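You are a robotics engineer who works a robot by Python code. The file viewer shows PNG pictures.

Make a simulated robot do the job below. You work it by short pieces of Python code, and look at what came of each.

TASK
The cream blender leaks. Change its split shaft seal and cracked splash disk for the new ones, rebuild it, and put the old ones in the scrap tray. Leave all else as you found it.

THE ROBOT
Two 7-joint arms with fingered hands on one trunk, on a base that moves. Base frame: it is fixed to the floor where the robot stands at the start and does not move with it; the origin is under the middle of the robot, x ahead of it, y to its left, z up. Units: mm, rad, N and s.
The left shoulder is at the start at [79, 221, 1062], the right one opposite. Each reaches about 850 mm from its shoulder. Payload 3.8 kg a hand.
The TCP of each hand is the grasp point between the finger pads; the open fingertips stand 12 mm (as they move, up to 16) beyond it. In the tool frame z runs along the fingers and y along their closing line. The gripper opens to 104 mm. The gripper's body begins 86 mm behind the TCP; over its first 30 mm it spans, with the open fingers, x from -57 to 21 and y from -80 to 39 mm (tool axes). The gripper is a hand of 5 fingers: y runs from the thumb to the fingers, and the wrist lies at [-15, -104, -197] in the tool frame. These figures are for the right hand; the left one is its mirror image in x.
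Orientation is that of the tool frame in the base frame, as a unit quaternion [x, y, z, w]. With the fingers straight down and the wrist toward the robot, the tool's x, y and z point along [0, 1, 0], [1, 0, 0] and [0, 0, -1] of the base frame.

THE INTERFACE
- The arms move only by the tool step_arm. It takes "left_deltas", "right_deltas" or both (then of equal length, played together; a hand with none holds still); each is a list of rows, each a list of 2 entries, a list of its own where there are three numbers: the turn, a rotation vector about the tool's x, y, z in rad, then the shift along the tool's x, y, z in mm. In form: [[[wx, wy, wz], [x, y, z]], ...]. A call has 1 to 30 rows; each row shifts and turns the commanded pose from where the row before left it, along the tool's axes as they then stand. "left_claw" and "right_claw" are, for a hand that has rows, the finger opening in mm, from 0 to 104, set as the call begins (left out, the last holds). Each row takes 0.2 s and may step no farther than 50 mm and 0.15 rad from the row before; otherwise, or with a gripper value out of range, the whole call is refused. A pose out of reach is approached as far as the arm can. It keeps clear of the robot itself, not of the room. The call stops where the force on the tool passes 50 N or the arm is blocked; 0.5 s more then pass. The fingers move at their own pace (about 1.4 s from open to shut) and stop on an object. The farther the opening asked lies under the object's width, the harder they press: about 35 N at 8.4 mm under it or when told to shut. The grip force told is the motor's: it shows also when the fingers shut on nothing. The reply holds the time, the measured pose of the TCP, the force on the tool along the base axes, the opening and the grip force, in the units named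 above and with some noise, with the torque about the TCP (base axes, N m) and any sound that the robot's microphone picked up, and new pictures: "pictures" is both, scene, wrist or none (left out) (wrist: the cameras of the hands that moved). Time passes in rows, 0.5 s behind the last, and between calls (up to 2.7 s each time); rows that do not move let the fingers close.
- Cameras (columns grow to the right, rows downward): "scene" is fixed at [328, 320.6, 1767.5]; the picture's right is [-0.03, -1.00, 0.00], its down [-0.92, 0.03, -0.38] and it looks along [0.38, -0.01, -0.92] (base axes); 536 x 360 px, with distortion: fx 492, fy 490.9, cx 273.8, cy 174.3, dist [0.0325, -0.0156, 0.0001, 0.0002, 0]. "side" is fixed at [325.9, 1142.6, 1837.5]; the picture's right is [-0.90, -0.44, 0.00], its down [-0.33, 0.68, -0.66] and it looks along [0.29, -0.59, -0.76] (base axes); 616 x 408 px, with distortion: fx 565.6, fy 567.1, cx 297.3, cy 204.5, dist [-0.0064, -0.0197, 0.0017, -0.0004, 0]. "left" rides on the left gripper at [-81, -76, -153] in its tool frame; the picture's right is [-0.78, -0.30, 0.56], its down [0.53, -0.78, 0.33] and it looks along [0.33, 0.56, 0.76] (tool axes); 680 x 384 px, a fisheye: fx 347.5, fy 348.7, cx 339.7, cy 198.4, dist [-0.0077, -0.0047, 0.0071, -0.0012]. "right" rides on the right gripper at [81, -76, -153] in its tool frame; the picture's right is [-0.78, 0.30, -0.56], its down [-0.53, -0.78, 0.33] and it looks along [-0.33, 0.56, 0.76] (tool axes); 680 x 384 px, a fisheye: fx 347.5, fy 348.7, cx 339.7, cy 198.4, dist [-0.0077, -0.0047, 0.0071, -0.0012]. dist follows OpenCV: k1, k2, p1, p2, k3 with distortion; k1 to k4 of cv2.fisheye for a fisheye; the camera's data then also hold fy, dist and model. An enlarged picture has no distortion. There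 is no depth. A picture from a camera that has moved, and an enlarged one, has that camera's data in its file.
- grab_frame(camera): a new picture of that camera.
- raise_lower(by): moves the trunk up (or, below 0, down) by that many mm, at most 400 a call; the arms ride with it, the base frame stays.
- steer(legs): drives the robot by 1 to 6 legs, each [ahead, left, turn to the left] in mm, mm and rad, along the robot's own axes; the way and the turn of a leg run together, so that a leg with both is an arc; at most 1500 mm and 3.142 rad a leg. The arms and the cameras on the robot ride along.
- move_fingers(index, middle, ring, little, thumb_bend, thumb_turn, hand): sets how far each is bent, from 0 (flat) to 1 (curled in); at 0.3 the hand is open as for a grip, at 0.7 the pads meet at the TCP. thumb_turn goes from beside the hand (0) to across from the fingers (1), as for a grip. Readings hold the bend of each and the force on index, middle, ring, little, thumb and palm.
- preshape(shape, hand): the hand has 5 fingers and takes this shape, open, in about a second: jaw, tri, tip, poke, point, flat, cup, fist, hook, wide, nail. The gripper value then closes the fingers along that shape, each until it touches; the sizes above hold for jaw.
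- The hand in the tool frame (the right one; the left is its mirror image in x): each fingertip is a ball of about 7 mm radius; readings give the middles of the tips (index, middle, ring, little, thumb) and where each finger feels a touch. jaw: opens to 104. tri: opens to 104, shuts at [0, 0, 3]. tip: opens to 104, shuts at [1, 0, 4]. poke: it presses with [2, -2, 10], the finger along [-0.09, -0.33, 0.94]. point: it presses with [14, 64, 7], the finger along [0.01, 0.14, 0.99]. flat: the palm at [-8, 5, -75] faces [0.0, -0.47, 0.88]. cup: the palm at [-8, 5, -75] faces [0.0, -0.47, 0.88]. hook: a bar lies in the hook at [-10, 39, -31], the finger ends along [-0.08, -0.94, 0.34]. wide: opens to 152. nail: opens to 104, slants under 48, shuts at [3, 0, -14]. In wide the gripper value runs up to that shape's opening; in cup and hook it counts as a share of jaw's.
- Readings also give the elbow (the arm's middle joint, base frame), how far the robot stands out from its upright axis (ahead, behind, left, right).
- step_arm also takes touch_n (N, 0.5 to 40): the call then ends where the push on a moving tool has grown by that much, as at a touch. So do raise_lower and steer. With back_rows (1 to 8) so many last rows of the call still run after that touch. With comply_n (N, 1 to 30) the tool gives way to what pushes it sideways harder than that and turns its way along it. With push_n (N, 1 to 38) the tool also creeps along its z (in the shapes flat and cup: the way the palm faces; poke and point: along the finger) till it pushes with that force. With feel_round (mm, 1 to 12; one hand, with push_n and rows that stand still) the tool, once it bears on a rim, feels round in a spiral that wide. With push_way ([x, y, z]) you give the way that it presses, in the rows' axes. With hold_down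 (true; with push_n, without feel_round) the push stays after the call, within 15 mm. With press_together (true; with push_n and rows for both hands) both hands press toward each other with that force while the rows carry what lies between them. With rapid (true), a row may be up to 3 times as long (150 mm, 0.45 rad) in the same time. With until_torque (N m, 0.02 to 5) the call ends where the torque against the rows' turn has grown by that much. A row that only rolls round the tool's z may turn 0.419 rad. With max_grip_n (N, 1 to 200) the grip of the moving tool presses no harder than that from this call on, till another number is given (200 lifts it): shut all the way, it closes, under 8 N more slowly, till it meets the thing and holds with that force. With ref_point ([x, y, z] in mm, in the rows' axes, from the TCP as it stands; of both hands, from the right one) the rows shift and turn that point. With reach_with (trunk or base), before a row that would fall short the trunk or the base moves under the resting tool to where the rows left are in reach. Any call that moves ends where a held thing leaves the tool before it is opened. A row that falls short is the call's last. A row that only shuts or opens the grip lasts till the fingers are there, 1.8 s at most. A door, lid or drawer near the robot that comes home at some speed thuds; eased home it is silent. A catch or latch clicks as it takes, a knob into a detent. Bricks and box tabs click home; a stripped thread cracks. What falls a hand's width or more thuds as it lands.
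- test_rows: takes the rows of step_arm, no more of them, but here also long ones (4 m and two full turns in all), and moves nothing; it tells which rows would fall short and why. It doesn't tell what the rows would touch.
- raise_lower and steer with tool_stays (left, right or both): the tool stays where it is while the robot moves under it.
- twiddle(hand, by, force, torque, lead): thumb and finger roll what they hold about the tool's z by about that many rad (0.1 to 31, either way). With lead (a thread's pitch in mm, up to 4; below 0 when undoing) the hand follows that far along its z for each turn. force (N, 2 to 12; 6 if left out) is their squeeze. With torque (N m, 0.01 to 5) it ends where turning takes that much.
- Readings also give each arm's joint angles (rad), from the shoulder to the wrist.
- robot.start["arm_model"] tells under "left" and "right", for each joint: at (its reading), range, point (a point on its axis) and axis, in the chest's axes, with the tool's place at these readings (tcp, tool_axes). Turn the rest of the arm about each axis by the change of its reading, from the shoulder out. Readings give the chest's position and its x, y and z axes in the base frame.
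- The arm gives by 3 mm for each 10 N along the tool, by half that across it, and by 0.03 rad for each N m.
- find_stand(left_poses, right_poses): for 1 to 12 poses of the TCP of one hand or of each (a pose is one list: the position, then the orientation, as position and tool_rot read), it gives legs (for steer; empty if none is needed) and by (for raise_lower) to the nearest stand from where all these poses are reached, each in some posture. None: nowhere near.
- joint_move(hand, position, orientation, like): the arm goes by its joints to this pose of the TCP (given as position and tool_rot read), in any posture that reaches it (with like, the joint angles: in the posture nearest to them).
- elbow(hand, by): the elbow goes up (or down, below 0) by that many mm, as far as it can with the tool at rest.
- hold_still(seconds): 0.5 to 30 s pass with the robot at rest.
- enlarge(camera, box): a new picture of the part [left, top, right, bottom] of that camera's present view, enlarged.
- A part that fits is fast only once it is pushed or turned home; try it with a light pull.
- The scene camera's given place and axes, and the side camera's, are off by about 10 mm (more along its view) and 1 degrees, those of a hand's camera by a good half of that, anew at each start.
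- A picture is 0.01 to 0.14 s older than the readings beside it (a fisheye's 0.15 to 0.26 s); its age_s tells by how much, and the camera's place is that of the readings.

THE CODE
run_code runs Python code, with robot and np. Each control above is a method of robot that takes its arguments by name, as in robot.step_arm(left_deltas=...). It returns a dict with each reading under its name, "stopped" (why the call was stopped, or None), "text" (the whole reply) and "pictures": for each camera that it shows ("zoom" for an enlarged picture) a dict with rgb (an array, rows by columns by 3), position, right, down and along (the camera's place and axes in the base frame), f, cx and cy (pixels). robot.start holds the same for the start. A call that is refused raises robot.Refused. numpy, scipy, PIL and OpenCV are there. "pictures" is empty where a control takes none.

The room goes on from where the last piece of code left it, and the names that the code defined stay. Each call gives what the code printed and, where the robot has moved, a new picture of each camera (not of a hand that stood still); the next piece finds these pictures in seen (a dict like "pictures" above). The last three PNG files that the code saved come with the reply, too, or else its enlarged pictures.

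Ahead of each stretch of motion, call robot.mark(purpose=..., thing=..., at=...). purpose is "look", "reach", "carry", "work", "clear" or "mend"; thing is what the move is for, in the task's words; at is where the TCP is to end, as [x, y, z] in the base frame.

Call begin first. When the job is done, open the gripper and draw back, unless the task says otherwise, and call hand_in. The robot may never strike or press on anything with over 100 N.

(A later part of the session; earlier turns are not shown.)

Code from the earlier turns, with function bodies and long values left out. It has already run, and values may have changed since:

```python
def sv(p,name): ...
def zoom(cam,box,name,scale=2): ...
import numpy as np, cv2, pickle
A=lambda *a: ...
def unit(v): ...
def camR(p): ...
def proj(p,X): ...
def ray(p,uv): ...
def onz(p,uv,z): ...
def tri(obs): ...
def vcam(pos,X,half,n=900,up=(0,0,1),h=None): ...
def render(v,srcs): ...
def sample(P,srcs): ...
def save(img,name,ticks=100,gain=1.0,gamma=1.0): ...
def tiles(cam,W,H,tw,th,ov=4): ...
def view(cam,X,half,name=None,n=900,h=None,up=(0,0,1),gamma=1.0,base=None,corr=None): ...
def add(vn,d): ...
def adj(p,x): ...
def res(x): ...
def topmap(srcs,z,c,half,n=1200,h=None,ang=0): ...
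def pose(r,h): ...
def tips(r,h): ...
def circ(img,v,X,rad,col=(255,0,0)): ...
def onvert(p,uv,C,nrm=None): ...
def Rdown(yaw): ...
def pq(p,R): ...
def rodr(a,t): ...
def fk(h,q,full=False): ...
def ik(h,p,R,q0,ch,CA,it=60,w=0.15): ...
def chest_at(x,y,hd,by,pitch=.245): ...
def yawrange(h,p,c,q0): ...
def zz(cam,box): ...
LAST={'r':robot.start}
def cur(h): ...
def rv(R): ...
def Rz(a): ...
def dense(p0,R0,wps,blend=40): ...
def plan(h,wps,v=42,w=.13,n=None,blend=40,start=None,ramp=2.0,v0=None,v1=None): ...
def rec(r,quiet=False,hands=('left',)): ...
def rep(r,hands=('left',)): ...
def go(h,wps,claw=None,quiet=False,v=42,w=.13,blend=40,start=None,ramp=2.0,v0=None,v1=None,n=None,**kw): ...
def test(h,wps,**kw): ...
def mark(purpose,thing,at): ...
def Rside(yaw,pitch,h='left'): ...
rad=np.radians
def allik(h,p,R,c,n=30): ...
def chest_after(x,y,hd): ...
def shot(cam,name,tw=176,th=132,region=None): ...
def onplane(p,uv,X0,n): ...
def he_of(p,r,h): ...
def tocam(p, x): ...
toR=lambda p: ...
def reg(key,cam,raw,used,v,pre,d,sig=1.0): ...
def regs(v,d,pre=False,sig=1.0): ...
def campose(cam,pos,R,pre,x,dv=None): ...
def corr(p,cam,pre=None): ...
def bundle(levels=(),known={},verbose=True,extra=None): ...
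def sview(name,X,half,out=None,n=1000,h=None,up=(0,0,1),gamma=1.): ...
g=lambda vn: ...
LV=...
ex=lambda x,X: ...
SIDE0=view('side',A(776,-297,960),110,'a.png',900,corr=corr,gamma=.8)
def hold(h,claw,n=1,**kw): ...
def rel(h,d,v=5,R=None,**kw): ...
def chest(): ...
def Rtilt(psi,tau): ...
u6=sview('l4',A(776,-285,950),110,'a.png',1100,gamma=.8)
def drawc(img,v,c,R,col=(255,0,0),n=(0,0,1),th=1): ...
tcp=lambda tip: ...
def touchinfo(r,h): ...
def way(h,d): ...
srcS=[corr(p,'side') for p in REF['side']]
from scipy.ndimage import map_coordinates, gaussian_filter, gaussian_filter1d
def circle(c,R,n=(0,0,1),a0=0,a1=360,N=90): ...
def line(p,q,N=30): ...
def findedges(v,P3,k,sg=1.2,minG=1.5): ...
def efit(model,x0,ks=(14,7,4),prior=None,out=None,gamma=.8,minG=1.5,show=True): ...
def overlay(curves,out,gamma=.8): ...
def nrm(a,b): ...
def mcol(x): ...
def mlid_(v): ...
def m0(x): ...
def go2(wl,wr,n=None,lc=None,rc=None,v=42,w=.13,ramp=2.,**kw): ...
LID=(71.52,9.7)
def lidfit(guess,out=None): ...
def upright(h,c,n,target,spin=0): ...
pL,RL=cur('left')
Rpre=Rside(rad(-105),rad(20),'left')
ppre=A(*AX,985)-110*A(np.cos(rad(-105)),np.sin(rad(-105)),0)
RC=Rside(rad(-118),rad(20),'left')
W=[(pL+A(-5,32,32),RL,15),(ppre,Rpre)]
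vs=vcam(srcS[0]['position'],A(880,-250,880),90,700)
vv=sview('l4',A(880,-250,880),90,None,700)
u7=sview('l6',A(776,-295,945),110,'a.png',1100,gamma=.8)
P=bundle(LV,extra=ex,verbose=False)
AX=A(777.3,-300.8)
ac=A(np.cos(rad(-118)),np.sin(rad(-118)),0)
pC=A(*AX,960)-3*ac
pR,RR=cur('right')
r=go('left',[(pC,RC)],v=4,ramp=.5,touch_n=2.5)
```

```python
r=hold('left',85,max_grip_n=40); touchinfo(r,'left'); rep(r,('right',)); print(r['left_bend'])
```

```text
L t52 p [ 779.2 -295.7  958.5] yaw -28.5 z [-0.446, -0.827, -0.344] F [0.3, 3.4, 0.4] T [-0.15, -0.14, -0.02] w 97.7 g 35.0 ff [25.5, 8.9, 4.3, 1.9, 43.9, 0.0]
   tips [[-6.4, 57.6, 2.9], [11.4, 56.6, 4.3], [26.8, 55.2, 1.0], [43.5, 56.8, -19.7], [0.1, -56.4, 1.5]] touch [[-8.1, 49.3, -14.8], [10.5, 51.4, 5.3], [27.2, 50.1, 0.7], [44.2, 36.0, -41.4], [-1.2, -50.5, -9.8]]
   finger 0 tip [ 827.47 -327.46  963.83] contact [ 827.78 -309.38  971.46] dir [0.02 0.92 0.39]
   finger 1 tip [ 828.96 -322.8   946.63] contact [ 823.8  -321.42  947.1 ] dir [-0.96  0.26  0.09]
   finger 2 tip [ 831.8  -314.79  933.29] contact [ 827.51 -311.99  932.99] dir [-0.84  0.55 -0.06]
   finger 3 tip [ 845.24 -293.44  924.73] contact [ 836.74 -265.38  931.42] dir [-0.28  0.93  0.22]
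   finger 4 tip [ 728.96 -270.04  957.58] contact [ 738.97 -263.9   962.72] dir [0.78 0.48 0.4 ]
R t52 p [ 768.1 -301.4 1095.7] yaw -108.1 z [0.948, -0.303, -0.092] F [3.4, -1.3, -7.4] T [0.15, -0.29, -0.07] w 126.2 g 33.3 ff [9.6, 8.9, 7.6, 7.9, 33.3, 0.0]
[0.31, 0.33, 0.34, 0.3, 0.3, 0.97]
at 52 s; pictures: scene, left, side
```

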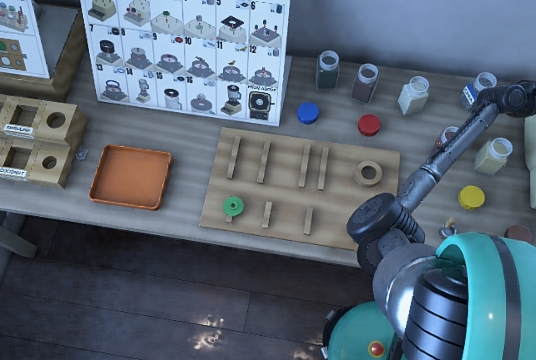

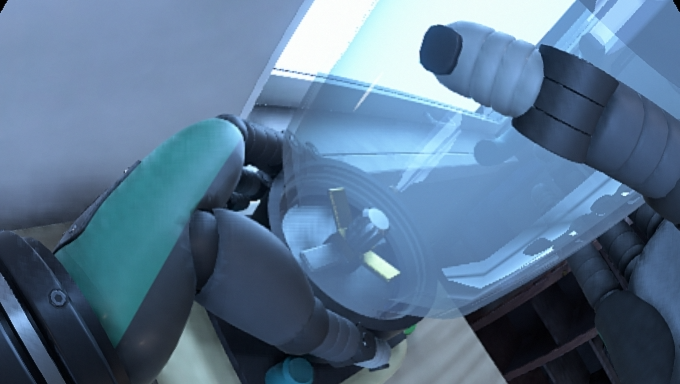

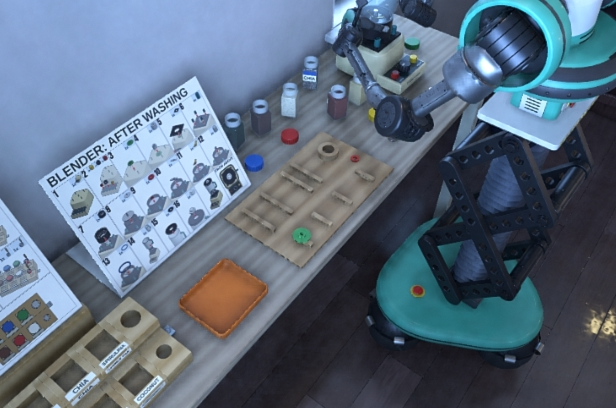

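```python
pL,RL=cur('left'); pR,RR=cur('right')
mark('work','blender jar',pR+A(0,0,24))
r=go2([(pL+A(0,0,-4),None)],[(pR+A(0,0,24),None)],n=11,ramp=.5,touch_n=33)
touchinfo(r,'left'); print(r['right_fingertips']); xl5=lidfit([777,-300,1170,0,0])
v=view('left',A(777,-300,965),75,'a.png',900,corr=corr,gamma=.8)
```

```text
L t55 p [ 778.6 -299.5  966.4] yaw -28.5 z [-0.442, -0.83, -0.34] F [-11.1, 3.1, 22.2] T [-0.11, -0.53, 0.02] w 94.1 g 35.5 ff [22.2, 7.2, 2.6, 0.2, 44.6, 0.1]
R t55 p [ 769.6 -301.8 1113.8] yaw -108.1 z [0.949, -0.304, -0.085] F [10.6, -3.9, -29.2] T [-0.36, -0.9, -0.08] w 125.4 g 38.3 ff [7.7, 9.4, 9.1, 10.9, 38.4, 0.0]
   finger 0 tip [ 826.   -330.86  974.96] contact [ 824.95 -313.41  981.06] dir [-0.06  0.94  0.33]
   finger 1 tip [ 825.98 -325.84  957.99] contact [ 820.83 -324.46  957.2 ] dir [-0.96  0.26 -0.15]
   finger 2 tip [ 828.39 -316.93  941.93] contact [ 823.41 -317.49  942.4 ] dir [-0.99 -0.11  0.09]
   finger 4 tip [ 725.4  -275.64  971.65] contact [ 737.13 -268.28  976.39] dir [0.8  0.5  0.32]
[[4.6, 70.2, -2.6], [-13.4, 66.0, 0.7], [-31.4, 65.4, -2.4], [-47.2, 58.8, -21.7], [-32.1, -65.0, -9.3]]
lid [ 781.73 -297.54 1172.57] tilt [1.83 2.62] foot [ 775.8  -306.02  986.86]
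at 55 s; pictures: scene, right, left, side, a.png
```

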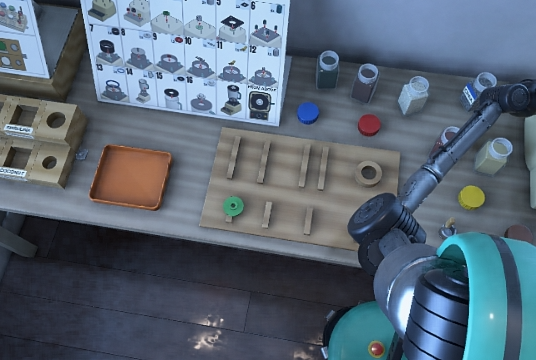

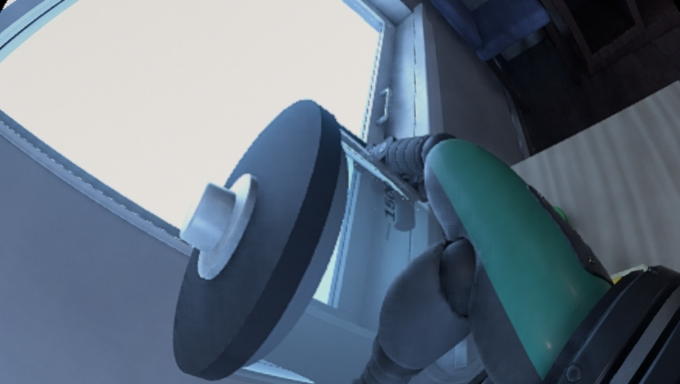

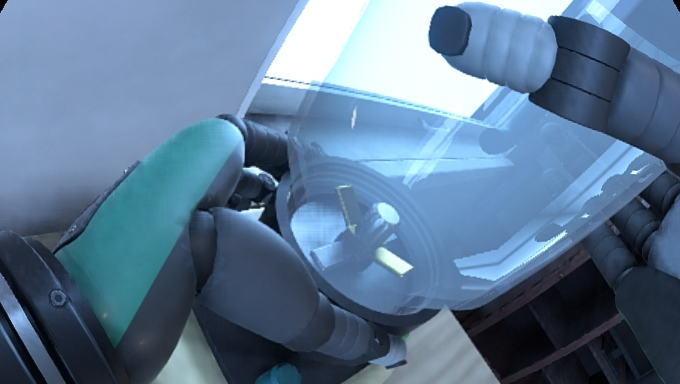

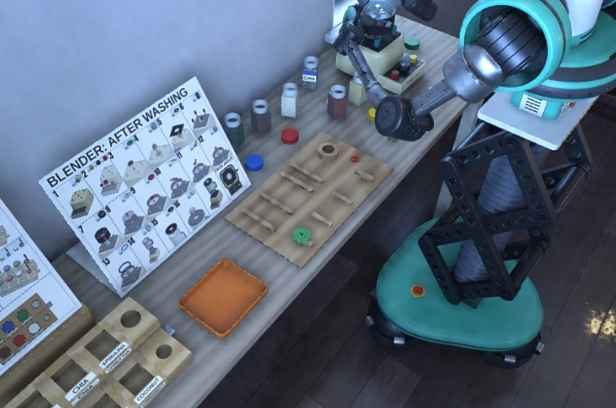

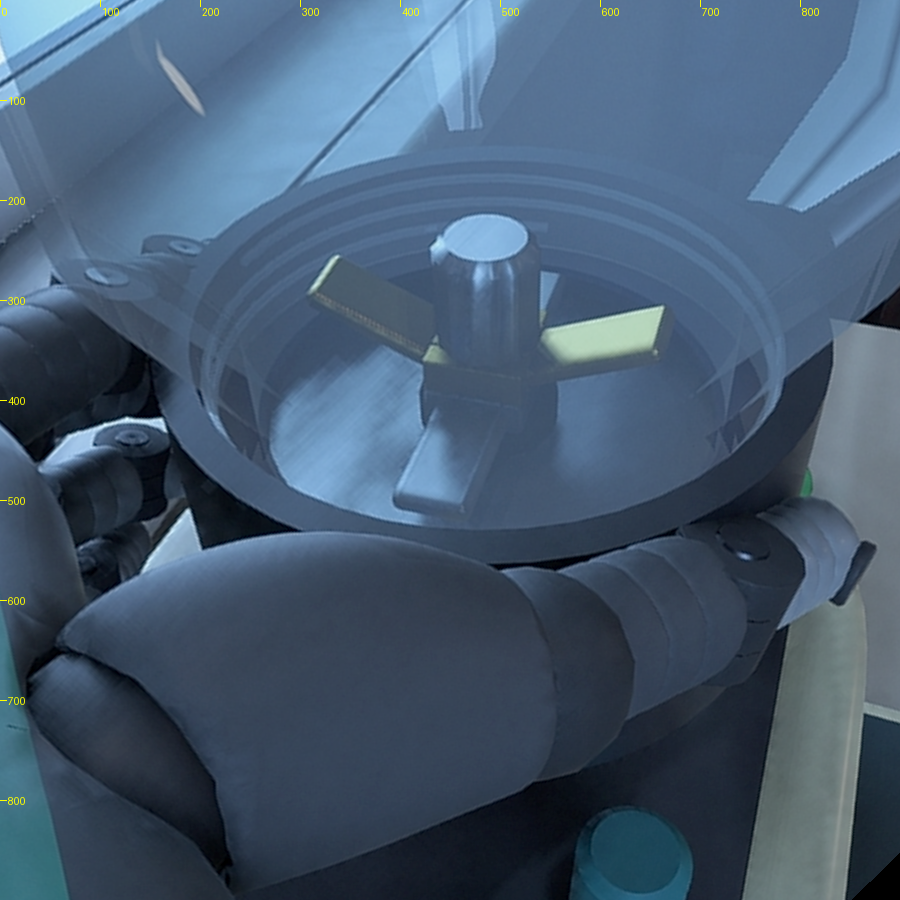

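```python
def enh(img,sig=25,gain=4):
    f=img.astype(float); b=gaussian_filter(f,(sig,sig,0)); return np.clip(128+(gaussian_filter(f,(1,1,0))-b)*gain,0,255).astype(np.uint8)
v=view('left',A(776,-306,980),60,None,1300,1000,corr=corr); save(enh(v['rgb'],20,6),'a.png')
u=sview('r3',A(777,-299,960),55,None,1300,900); save(enh(u['rgb'],20,6),'b.png')
u=sview('l6',A(777,-300,960),58,None,1300,900); save(enh(u['rgb'],20,6),'c.png')
```

```text
at 55 s; pictures: a.png, b.png, c.png
```

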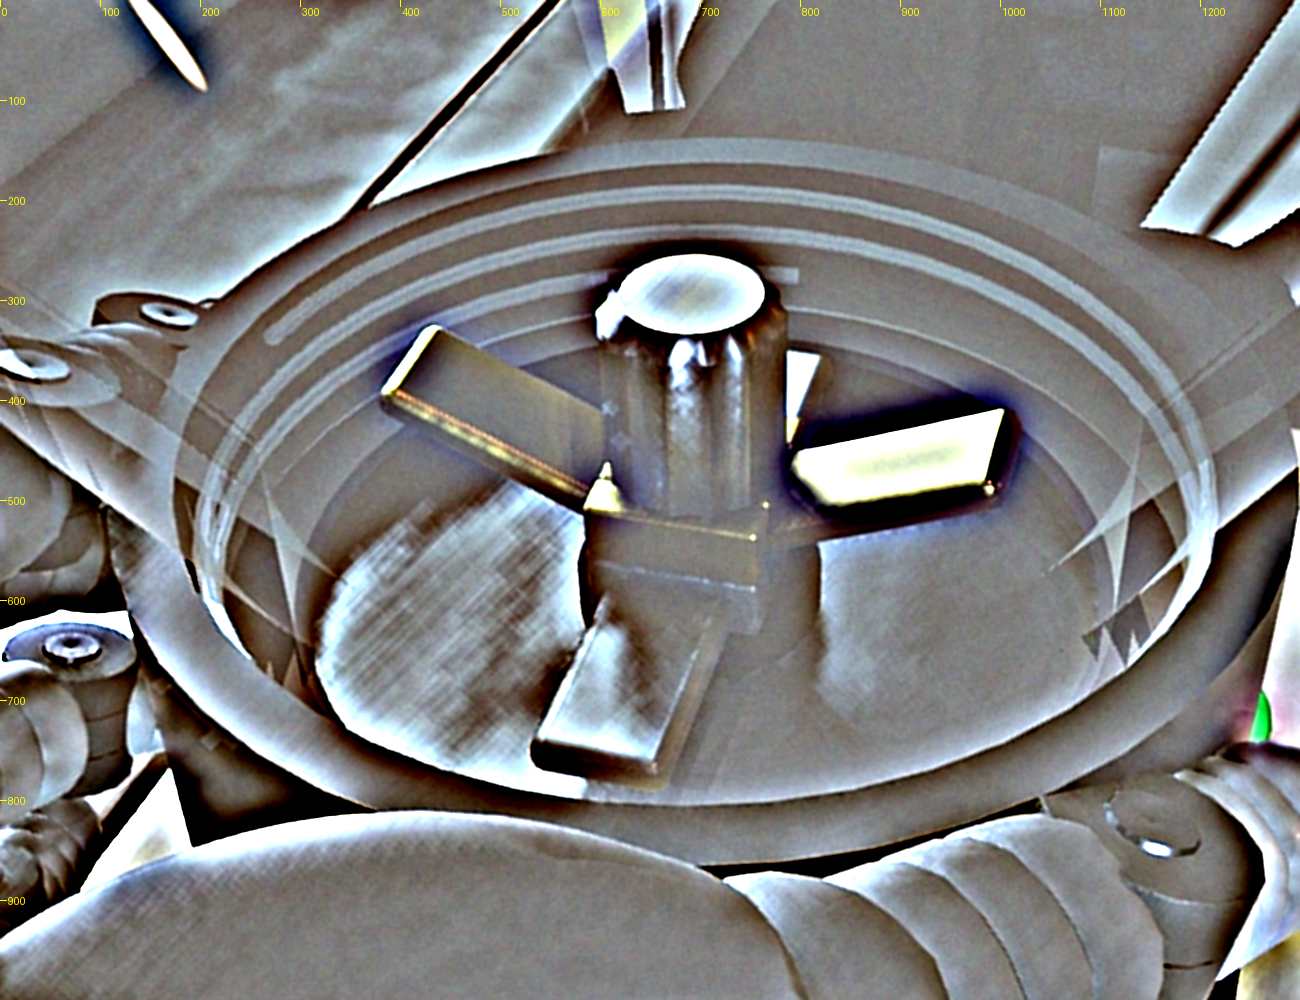

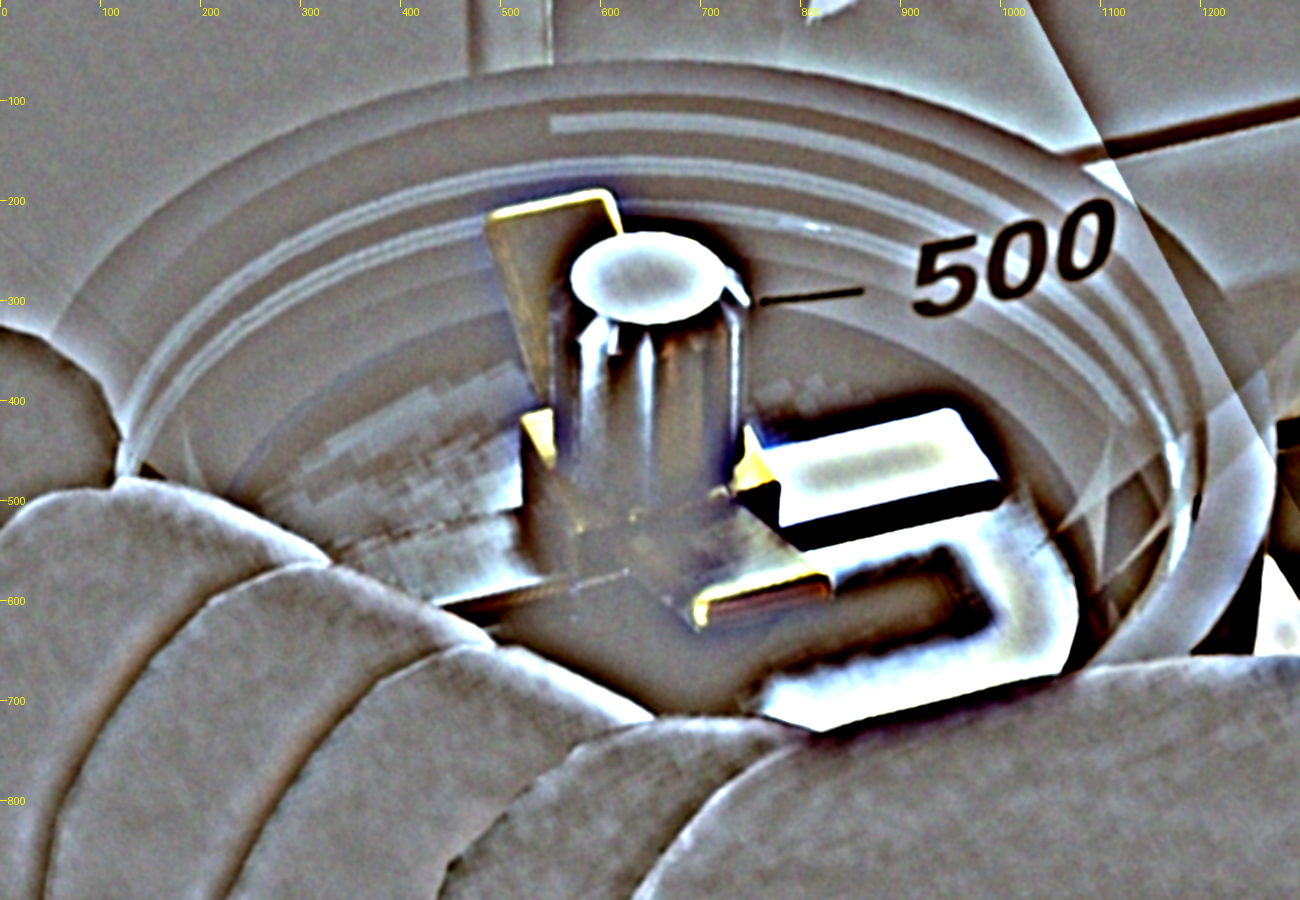

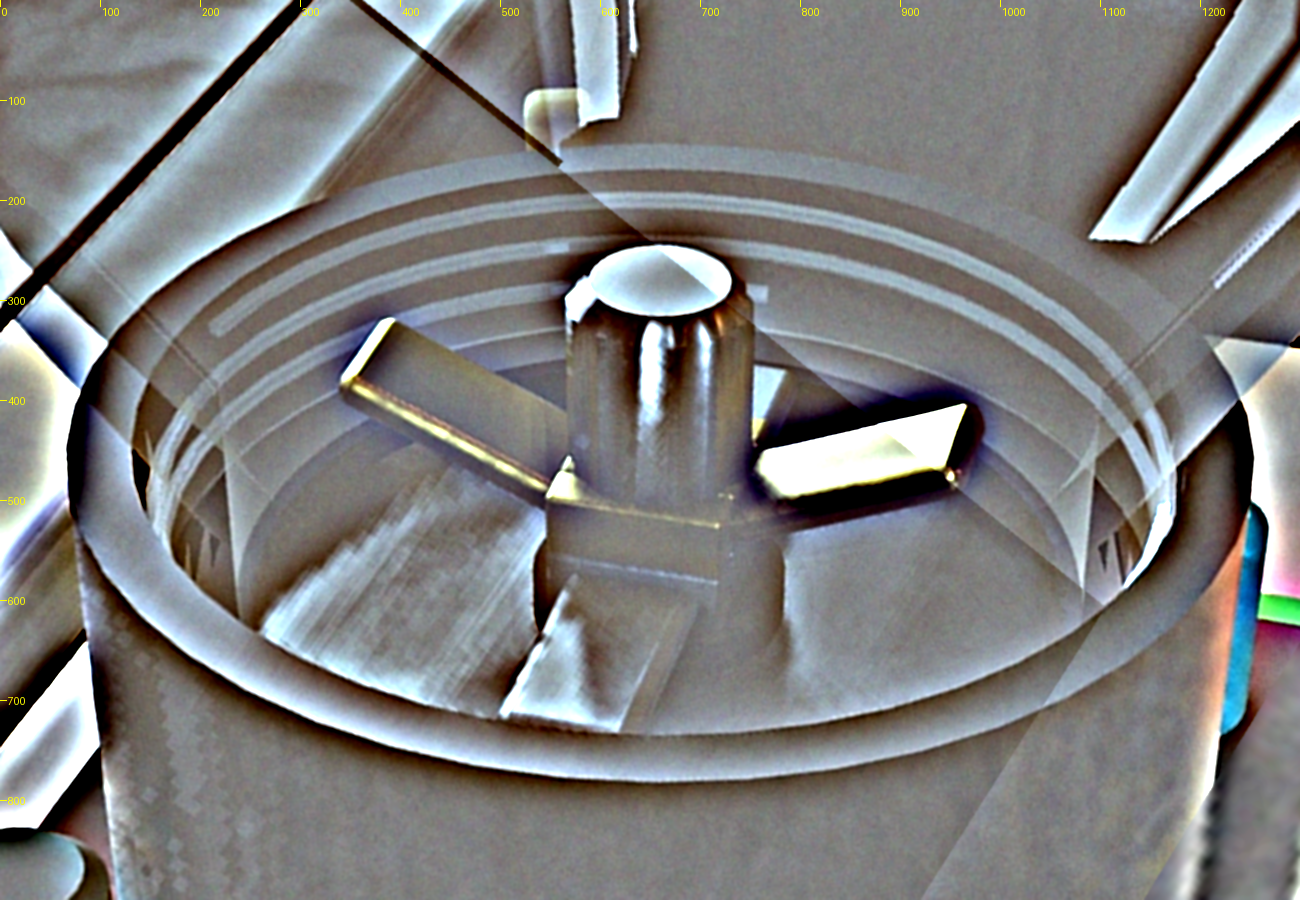

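```python
pL,RL=cur('left'); pR,RR=cur('right')
mark('work','blender jar',pR+A(0,0,-18))
r=go2([(pL+A(0,0,2),None)],[(pR+A(0,0,-21),None)],n=6,ramp=1)
touchinfo(r,'left'); xl5=lidfit([777,-300,1160,0,0]); print(r['right_fingertips'])
TW0=view('left',A(777,-302,968),60,None,1000,800,corr=corr); save(enh(TW0['rgb'],20,5),'a.png')
```

```text
L t57 p [ 777.7 -298.3  964.7] yaw -28.6 z [-0.442, -0.829, -0.342] F [-1.6, 0.4, 11.7] T [-0.15, -0.57, -0.21] w 94.4 g 35.1 ff [23.8, 8.5, 3.1, 5.5, 44.4, 0.1]
R t57 p [ 767.4 -298.9 1106.6] yaw -108.0 z [0.949, -0.303, -0.088] F [5.3, -0.2, 7.8] T [-0.53, 0.24, 0.07] w 125.5 g 31.7 ff [6.9, 8.1, 7.4, 7.9, 32.8, 0.1]
   finger 0 tip [ 825.07 -330.11  972.75] contact [ 824.64 -312.76  979.48] dir [-0.02  0.93  0.36]
   finger 1 tip [ 825.4  -324.59  954.82] contact [ 821.17 -323.52  955.91] dir [-0.94  0.24  0.24]
   finger 2 tip [ 827.54 -315.8   940.37] contact [ 823.21 -315.82  940.16] dir [-1.   -0.   -0.05]
   finger 3 tip [ 841.5  -298.51  933.  ] contact [ 837.29 -268.68  935.69] dir [-0.14  0.99  0.09]
   finger 4 tip [ 725.03 -273.89  969.2 ] contact [ 737.24 -267.11  974.1 ] dir [0.82 0.46 0.33]
lid [ 779.7  -295.65 1161.73] tilt [-2.19  1.48] foot [ 786.82 -300.44  975.93]
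[[8.2, 68.6, -1.8], [-9.9, 65.6, 0.0], [-27.3, 64.9, -3.5], [-44.8, 58.8, -19.7], [-26.6, -67.2, -8.2]]
at 57 s; pictures: scene, right, side, a.png
```

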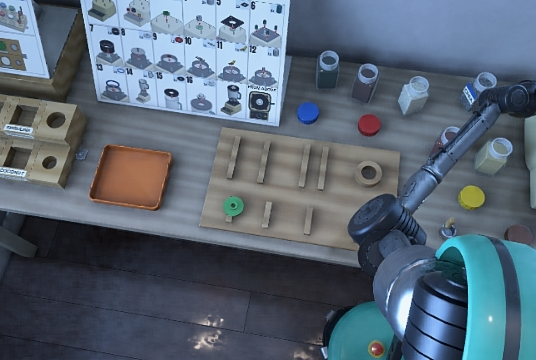

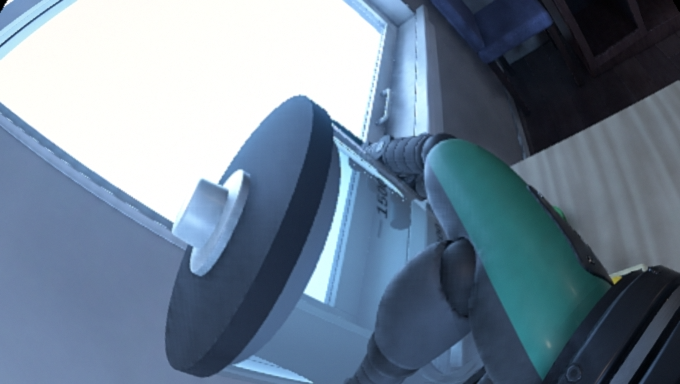

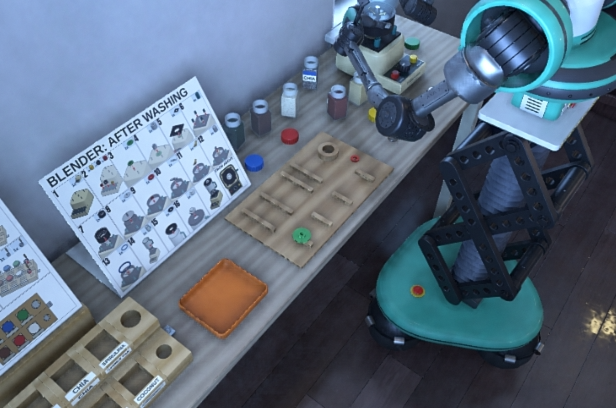

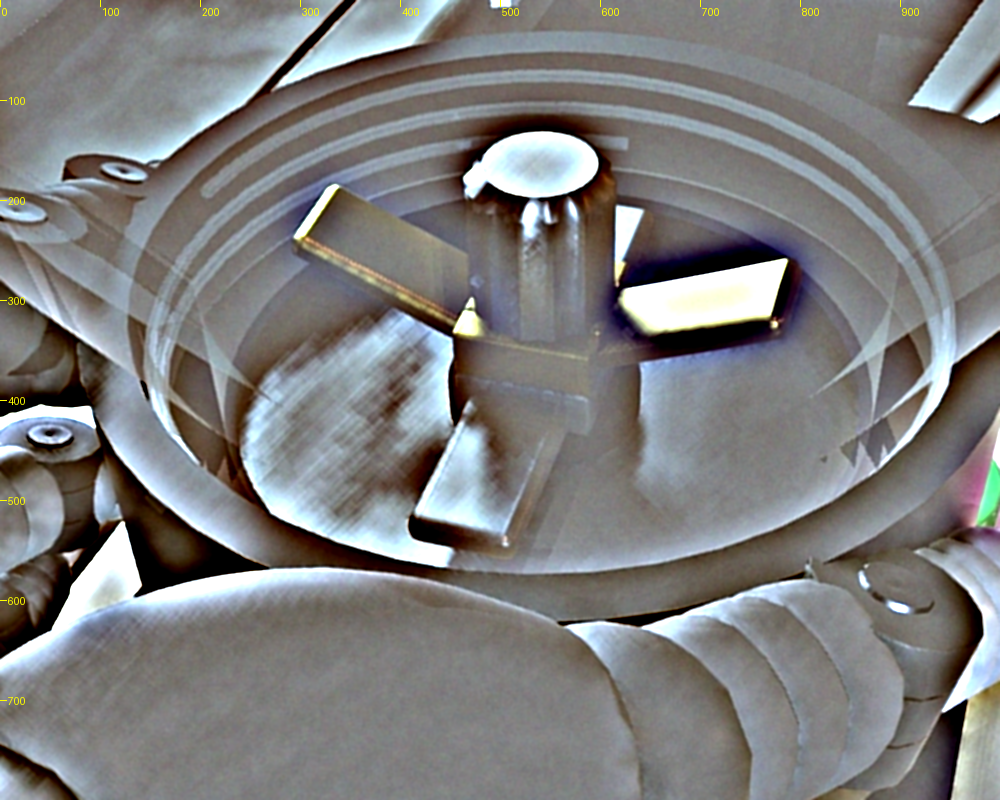

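```python
xl5=lidfit([779,-297,1166,0,0],out='b.png')
v=view('side',A(777,-299,950),110,'a.png',900,corr=corr,gamma=.7)
vr_=view('right',A(777,-299,950),110,'c.png',900,corr=corr,gamma=.7)
```

```text
lid [ 780.11 -295.66 1166.83] tilt [1.78 3.33] foot [ 774.35 -306.44  981.24]
at 57 s; pictures: b.png, a.png, c.png
```

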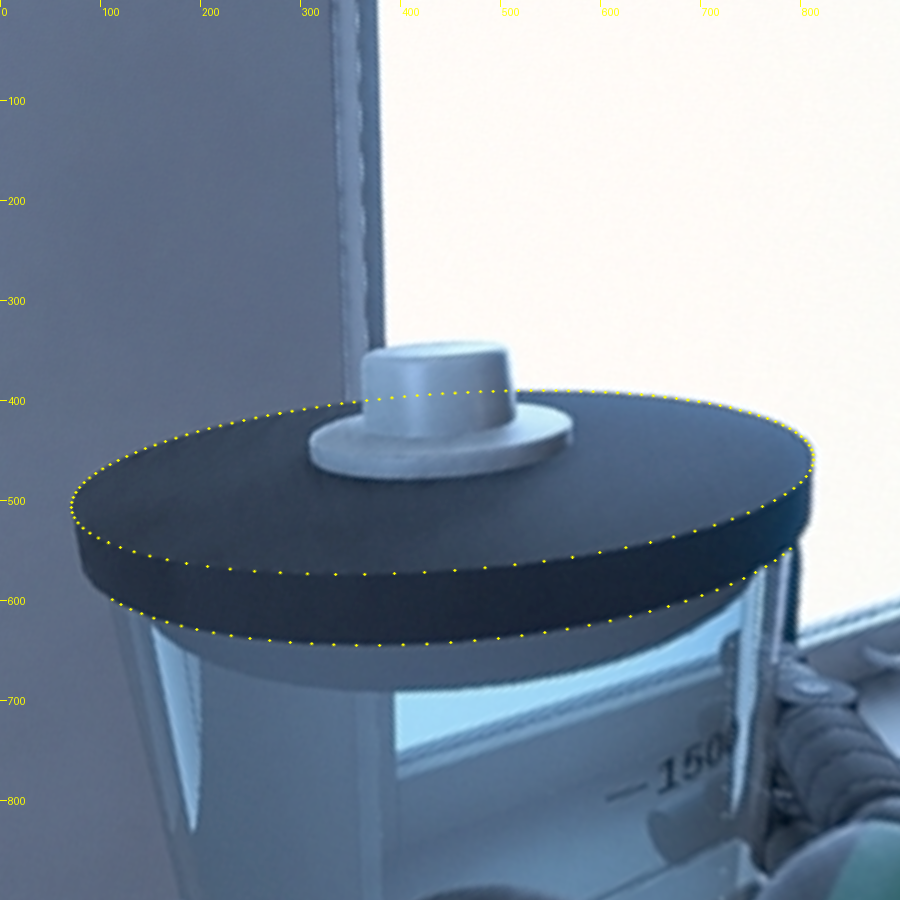

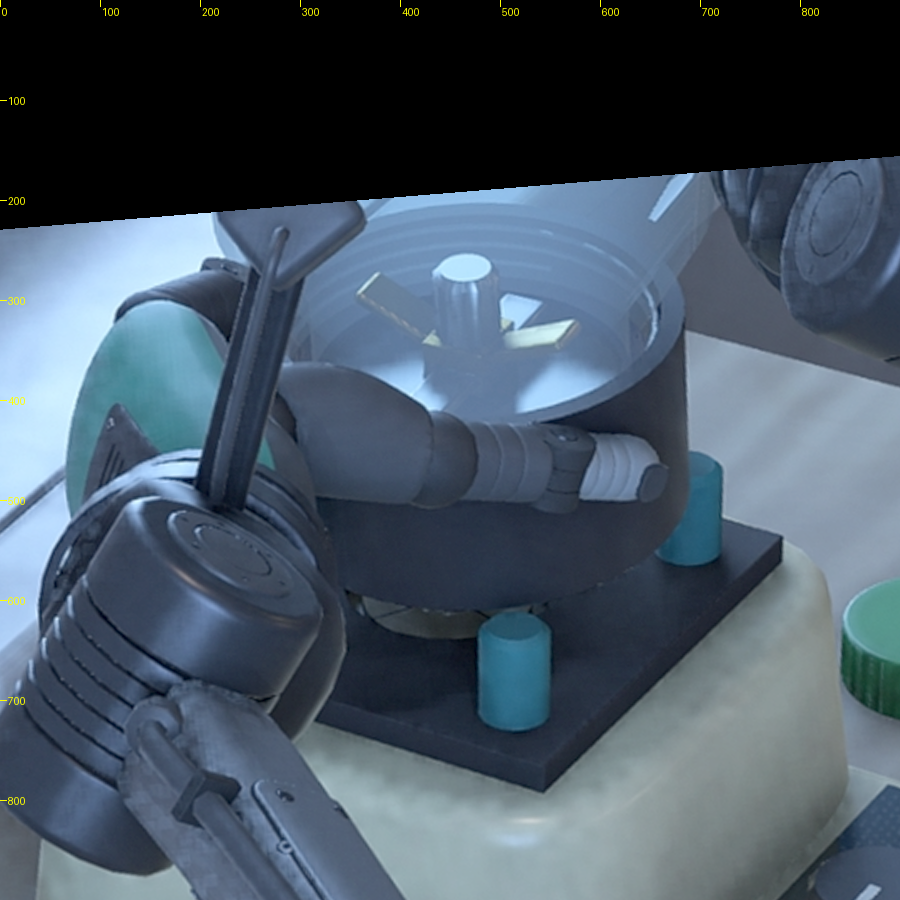

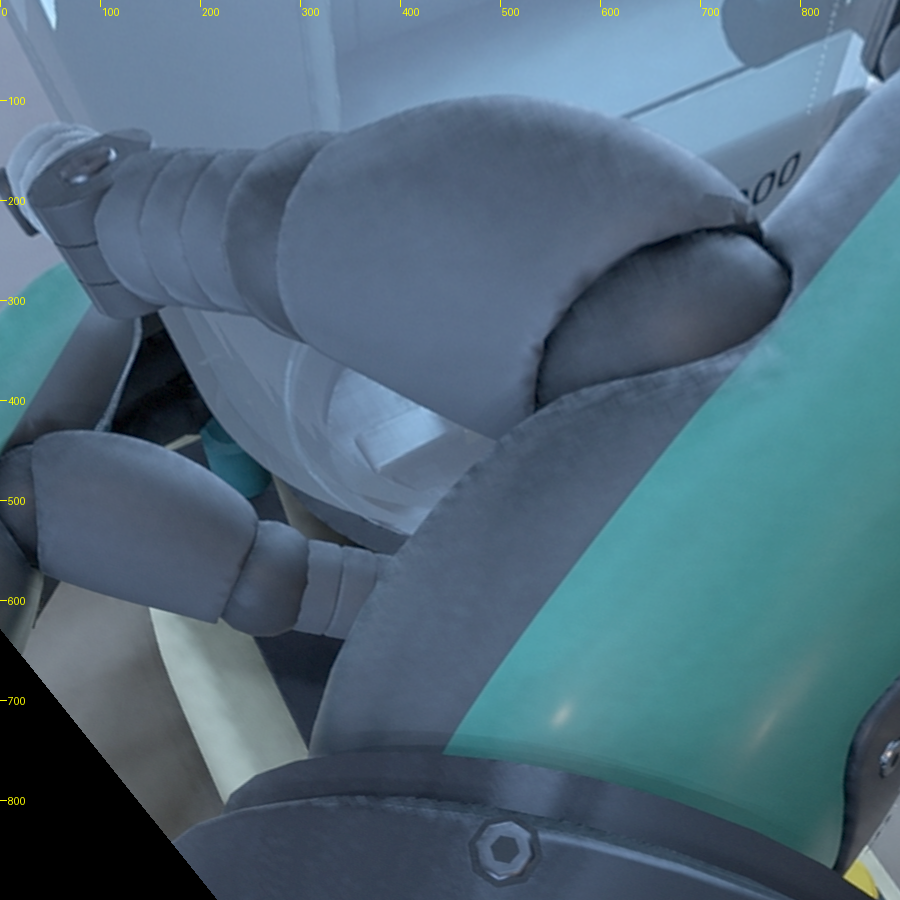

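```python
def lidfit(guess,out=None):
    v=view('right',A(guess[:3]),95,None,900,corr=corr); best=None
    for dz in (0,5,-5):
        g=A([*guess[:5],*LID]); g[2]+=dz
        x=efit(mlid_(v),g,ks=(40,20,10,5),prior=[9,9,9,.1,.1,.02,.02],show=False)
        sc=np.mean(np.concatenate([(lambda e,n,ok:(np.abs(((proj(v,P3)-e)*n).sum(1))<1)&ok)(*findedges(v,P3,4)) for _,P3 in mlid_(v)(x)]))
        if best is None or sc>best[0]: best=(sc,x)
    x=best[1]
    if out: overlay(mlid_(v)(x),out)
    print('lid',x[:3],'tilt',np.degrees(x[3:5]),'foot',x[:3]-nrm(*x[3:5])*186,'inl %.2f'%best[0]); return x
n=nrm(*xl5[3:5]); c=xl5[:3]-n*200
tgt=A(777.5,-299.8,c[2])
pL2,RL2=upright('left',c,n,tgt); pR2,RR2=upright('right',c,n,tgt); pL,RL=cur('left'); pR,RR=cur('right'); print(pL2-pL,pR2-pR)
mark('mend','blender jar',pR2)
r=go2([(pL+A(0,0,8),None,2),(pL2+A(0,0,8),RL2,2),(pL2+A(0,0,0),RL2)],[(pR+A(0,0,9),None,2),(pR2+A(0,0,9),RR2,2),(pR2+A(0,0,1),RR2)],n=10,ramp=1)
touchinfo(r,'left'); xl5=lidfit([777,-300,1163,0,0])
v=view('side',A(777,-299,950),110,'a.png',900,corr=corr,gamma=.7)
```

```text
[3.66 7.58 0.64] [-0.73 -0.63 -0.02]
L t59 p [ 781.4 -291.   959.1] yaw -28.4 z [-0.43, -0.806, -0.407] F [-4.3, 2.1, 0.4] T [-0.25, -0.37, -0.13] w 94.5 g 34.8 ff [23.8, 9.0, 3.4, 0.1, 43.1, 0.1]
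R t59 p [ 767.9 -302.5 1099.6] yaw -108.2 z [0.95, -0.303, -0.078] F [4.3, -3.6, -8.3] T [-0.3, -0.25, 0.07] w 125.2 g 33.7 ff [8.3, 9.4, 8.2, 8.9, 32.6, 0.1]
   finger 0 tip [ 828.57 -322.56  965.88] contact [ 828.8  -306.37  973.37] dir [0.01 0.91 0.42]
   finger 1 tip [ 828.77 -316.42  948.59] contact [ 824.84 -315.28  948.25] dir [-0.96  0.28 -0.08]
   finger 2 tip [ 833.27 -307.08  933.92] contact [ 828.35 -306.72  933.5 ] dir [-0.99  0.07 -0.09]
   finger 4 tip [ 728.96 -267.4   961.86] contact [ 741.61 -260.03  968.31] dir [0.79 0.46 0.4 ]
lid [ 777.02 -303.64 1160.71] tilt [-0.29 -1.21] foot [ 777.96 -299.7   974.75] inl 0.87
at 59 s; pictures: scene, right, left, side, a.png
```

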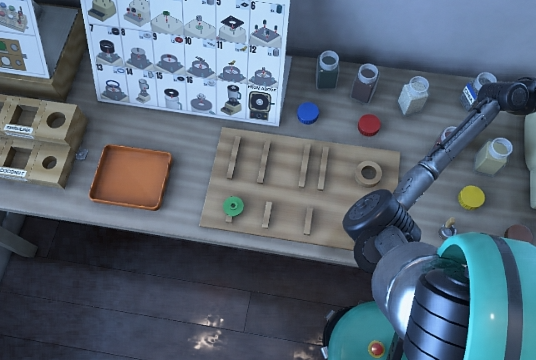

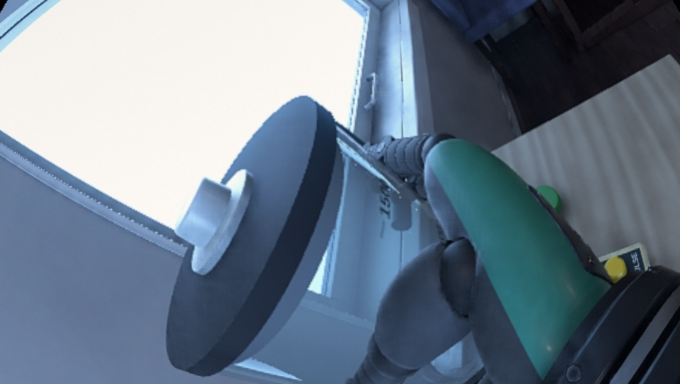

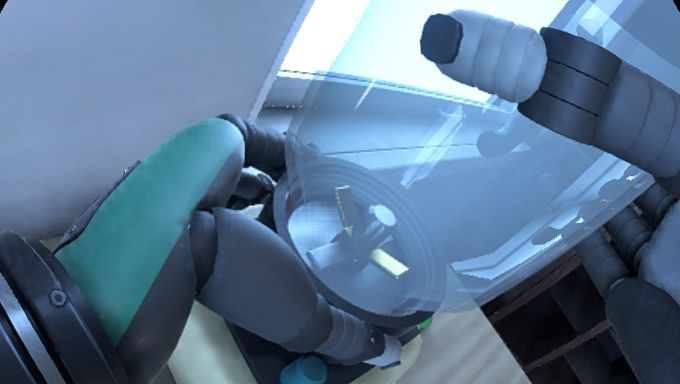

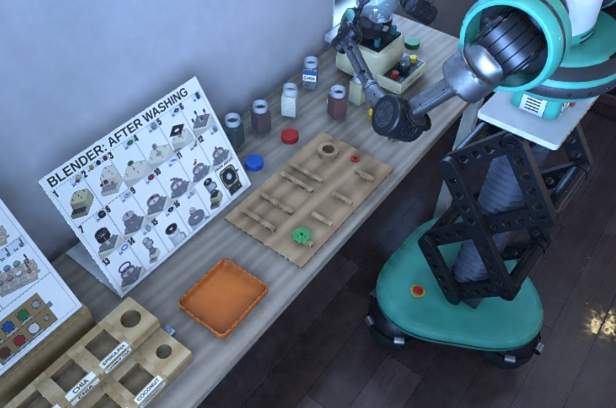

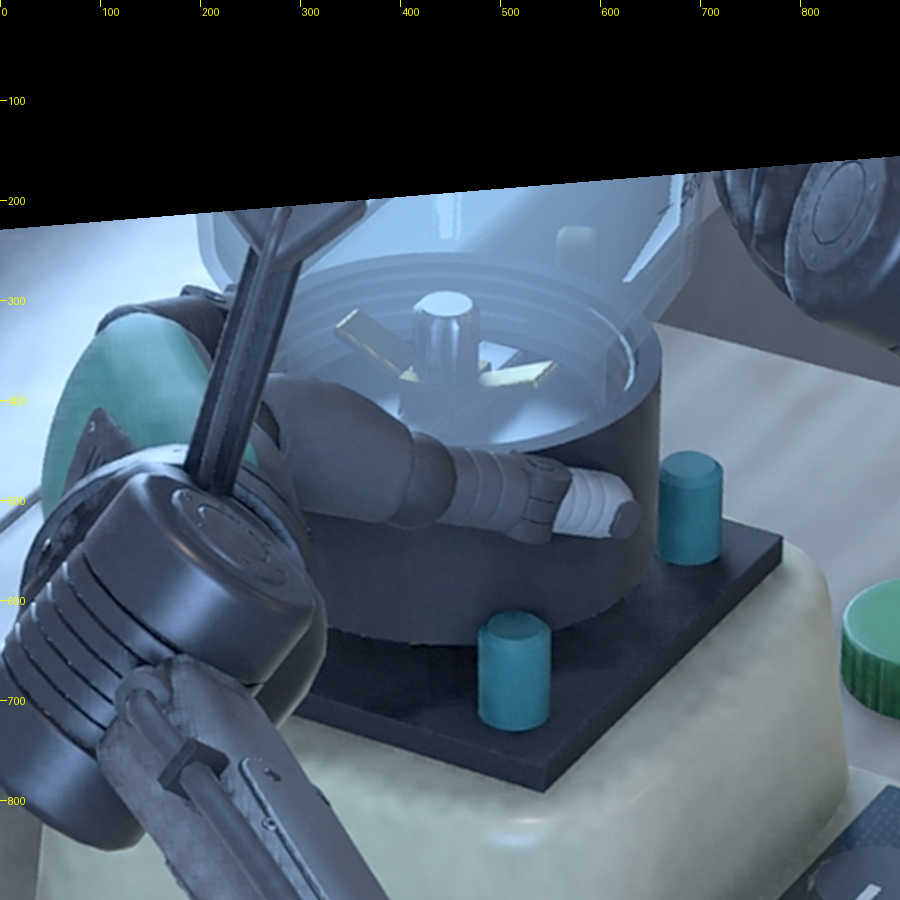

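```python
def arc(h,c,ang,dz=0,k=6):
    p,R=cur(h); c=A(c[0],c[1],0)
    return [(c+Rz(ang*t)@(p-c)+A(0,0,dz*t),Rz(ang*t)@R,0) for t in np.linspace(0,1,k+1)[1:]]
TW0=view('left',A(778,-300,965),60,None,1000,800,corr=corr); save(enh(TW0['rgb'],20,5),'b.png')
W=arc('right',(777.5,-301),.35); mark('work','blender jar',W[-1][0])
r=go('right',W,w=.035,ramp=.5,until_torque=1.6); rep(r)
TW1=view('left',A(778,-300,965),60,None,1000,800,corr=corr); save(enh(TW1['rgb'],20,5),'a.png')
```

```text
R t62 p [ 768.5 -305.6 1100.8] yaw -88.4 z [0.996, 0.037, -0.078] F [7.0, -1.9, -7.6] T [-0.16, -0.33, -0.14] w 125.1 g 30.7 ff [8.4, 9.4, 8.1, 7.9, 29.0, 0.0]
L t62 p [ 780.2 -292.3  957.8] yaw -28.3 z [-0.429, -0.808, -0.405] F [-4.8, 2.6, 0.4] T [-0.26, -0.48, 0.05] w 94.5 g 35.2 ff [23.2, 8.4, 3.2, 0.0, 42.7, 0.0]
at 62 s; pictures: scene, right, side, b.png, a.png
```

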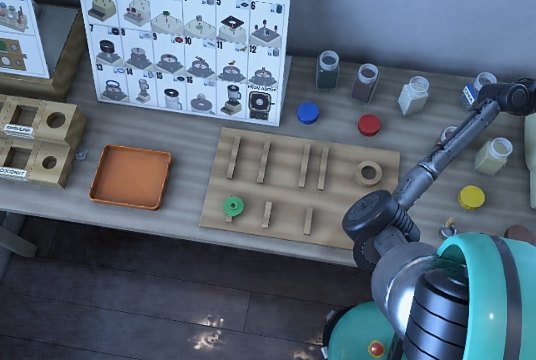

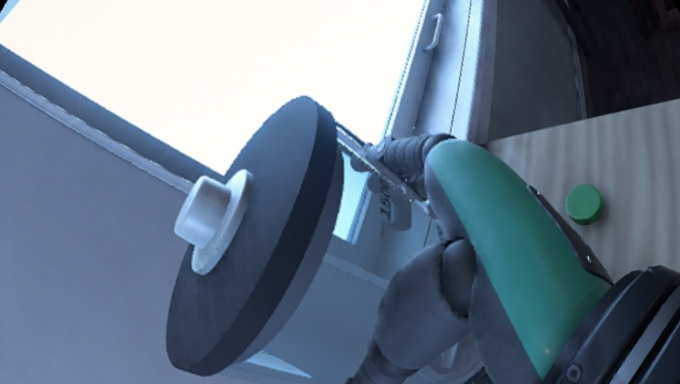

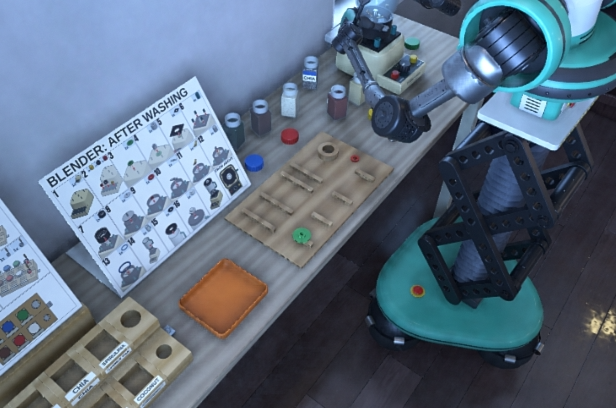

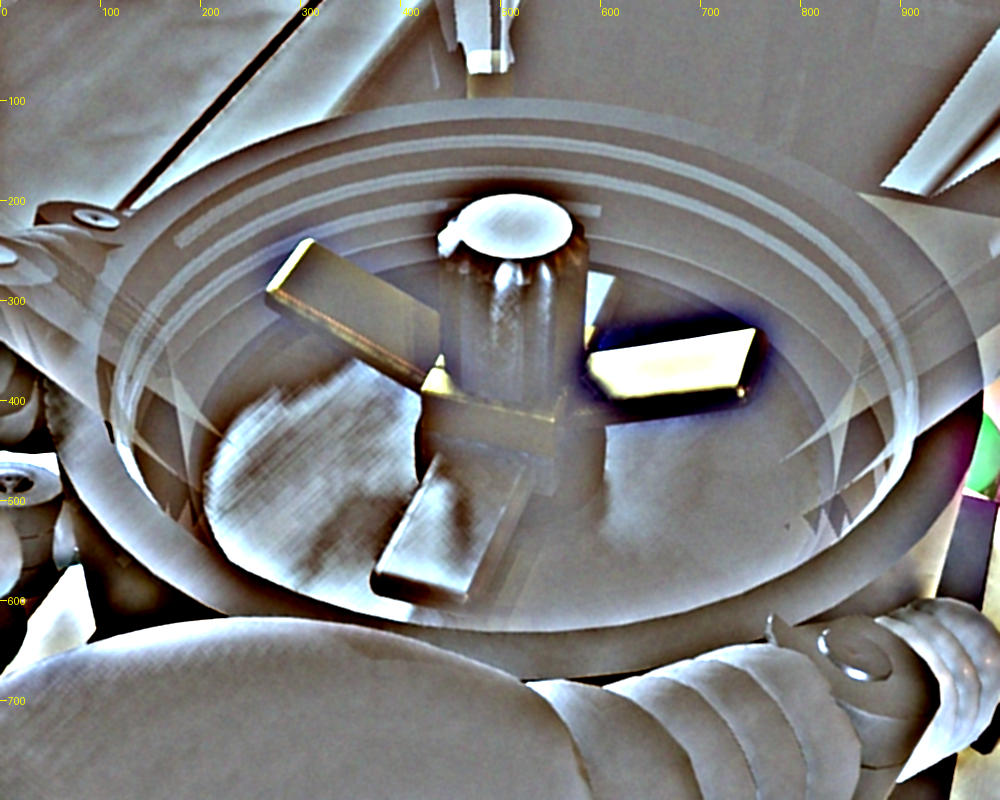

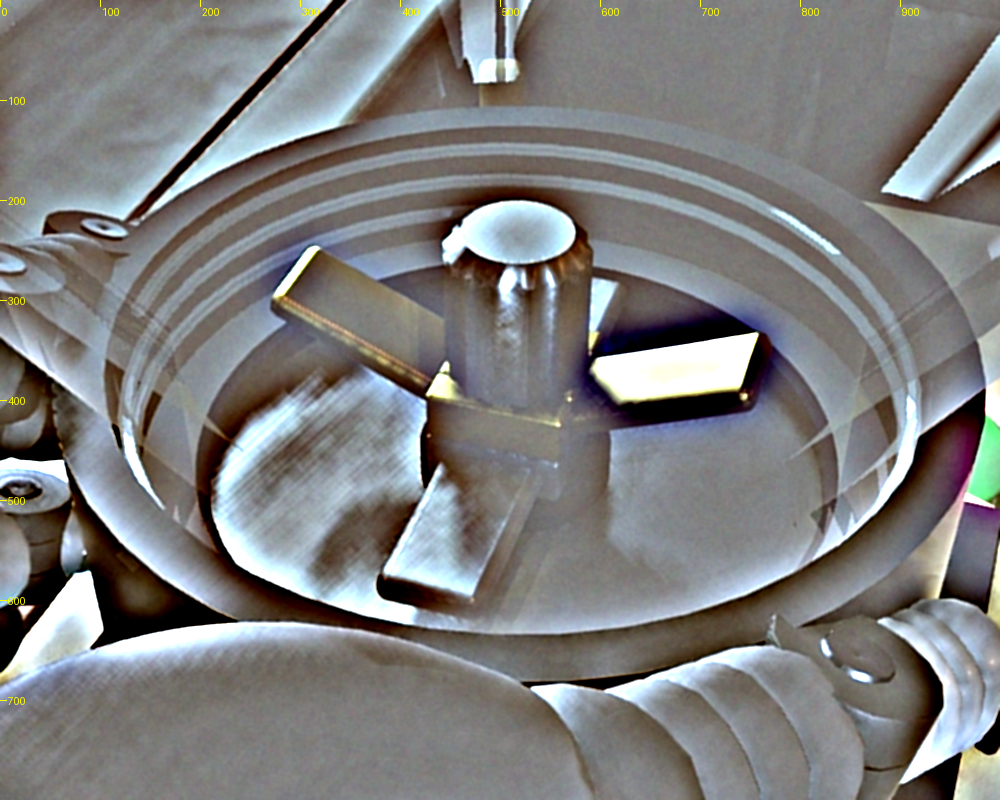

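```python
r=rel('right',(0,0,6),v=2,touch_n=7); rep(r)
TW2=view('left',A(778,-300,965),60,None,1000,800,corr=corr); save(enh(TW2['rgb'],20,5),'a.png')
print(r['right_joint angles'],r['left_joint angles'])
for ang in (20,40,60,80):
    print(ang,end=' '); test('right',arc('right',(777.5,-301),rad(ang)))
for ang in (-15,25,45,60):
    print(ang,end=' '); test('left',arc('left',(777.5,-301),rad(ang)))
```

```text
R t63 p [ 767.6 -306.5 1102.9] yaw -88.4 z [0.996, 0.038, -0.083] F [7.2, -2.8, -13.0] T [-0.18, -0.38, -0.15] w 125.2 g 32.0 ff [7.4, 9.6, 8.6, 9.4, 30.1, 0.0]
L t63 p [ 780.5 -292.1  961.2] yaw -28.4 z [-0.429, -0.808, -0.403] F [-7.0, 2.1, 5.0] T [-0.29, -0.58, 0.01] w 94.3 g 34.3 ff [22.8, 7.6, 2.8, 0.1, 42.8, 0.0]
[2.133, 0.271, -2.506, 2.192, 0.483, -1.731, -2.124] [0.581, 0.262, -0.705, 1.398, 1.405, -0.654, 0.358]
20 5 every row is in reach
right fingertips at the last pose, as now bent (base frame): [[793.0, -371.0, 1103.0], [793.0, -366.0, 1085.0], [787.0, -365.0, 1069.0], [767.0, -364.0, 1053.0], [732.0, -247.0, 1086.0]]
40 8 every row is in reach
right fingertips at the last pose, as now bent (base frame): [[818.0, -361.0, 1103.0], [815.0, -356.0, 1085.0], [809.0, -357.0, 1069.0], [790.0, -363.0, 1053.0], [717.0, -265.0, 1086.0]]
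60 11 every row is in reach
right fingertips at the last pose, as now bent (base frame): [[837.0, -343.0, 1103.0], [833.0, -339.0, 1085.0], [827.0, -342.0, 1069.0], [812.0, -355.0, 1053.0], [710.0, -287.0, 1086.0]]
80 13 every row is in reach
right fingertips at the last pose, as now bent (base frame): [[848.0, -319.0, 1103.0], [843.0, -317.0, 1086.0], [839.0, -322.0, 1069.0], [829.0, -339.0, 1054.0], [710.0, -310.0, 1086.0]]
-15 5 every row is in reach
left fingertips at the last pose, as now bent (base frame): [[822.0, -335.0, 964.0], [824.0, -328.0, 947.0], [830.0, -319.0, 932.0], [851.0, -305.0, 927.0], [740.0, -256.0, 964.0]]
25 6 every row is in reach
left fingertips at the last pose, as now bent (base frame): [[835.0, -299.0, 964.0], [832.0, -292.0, 947.0], [831.0, -282.0, 932.0], [837.0, -257.0, 927.0], [721.0, -291.0, 964.0]]
45 9 every row is in reach
left fingertips at the last pose, as now bent (base frame): [[831.0, -280.0, 964.0], [827.0, -275.0, 948.0], [822.0, -265.0, 932.0], [820.0, -240.0, 928.0], [722.0, -312.0, 964.0]]
60 11 every row is in reach
left fingertips at the last pose, as now bent (base frame): [[824.0, -267.0, 964.0], [819.0, -263.0, 948.0], [812.0, -255.0, 933.0], [803.0, -231.0, 928.0], [727.0, -326.0, 963.0]]
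at 63 s; pictures: scene, right, side, a.png
```

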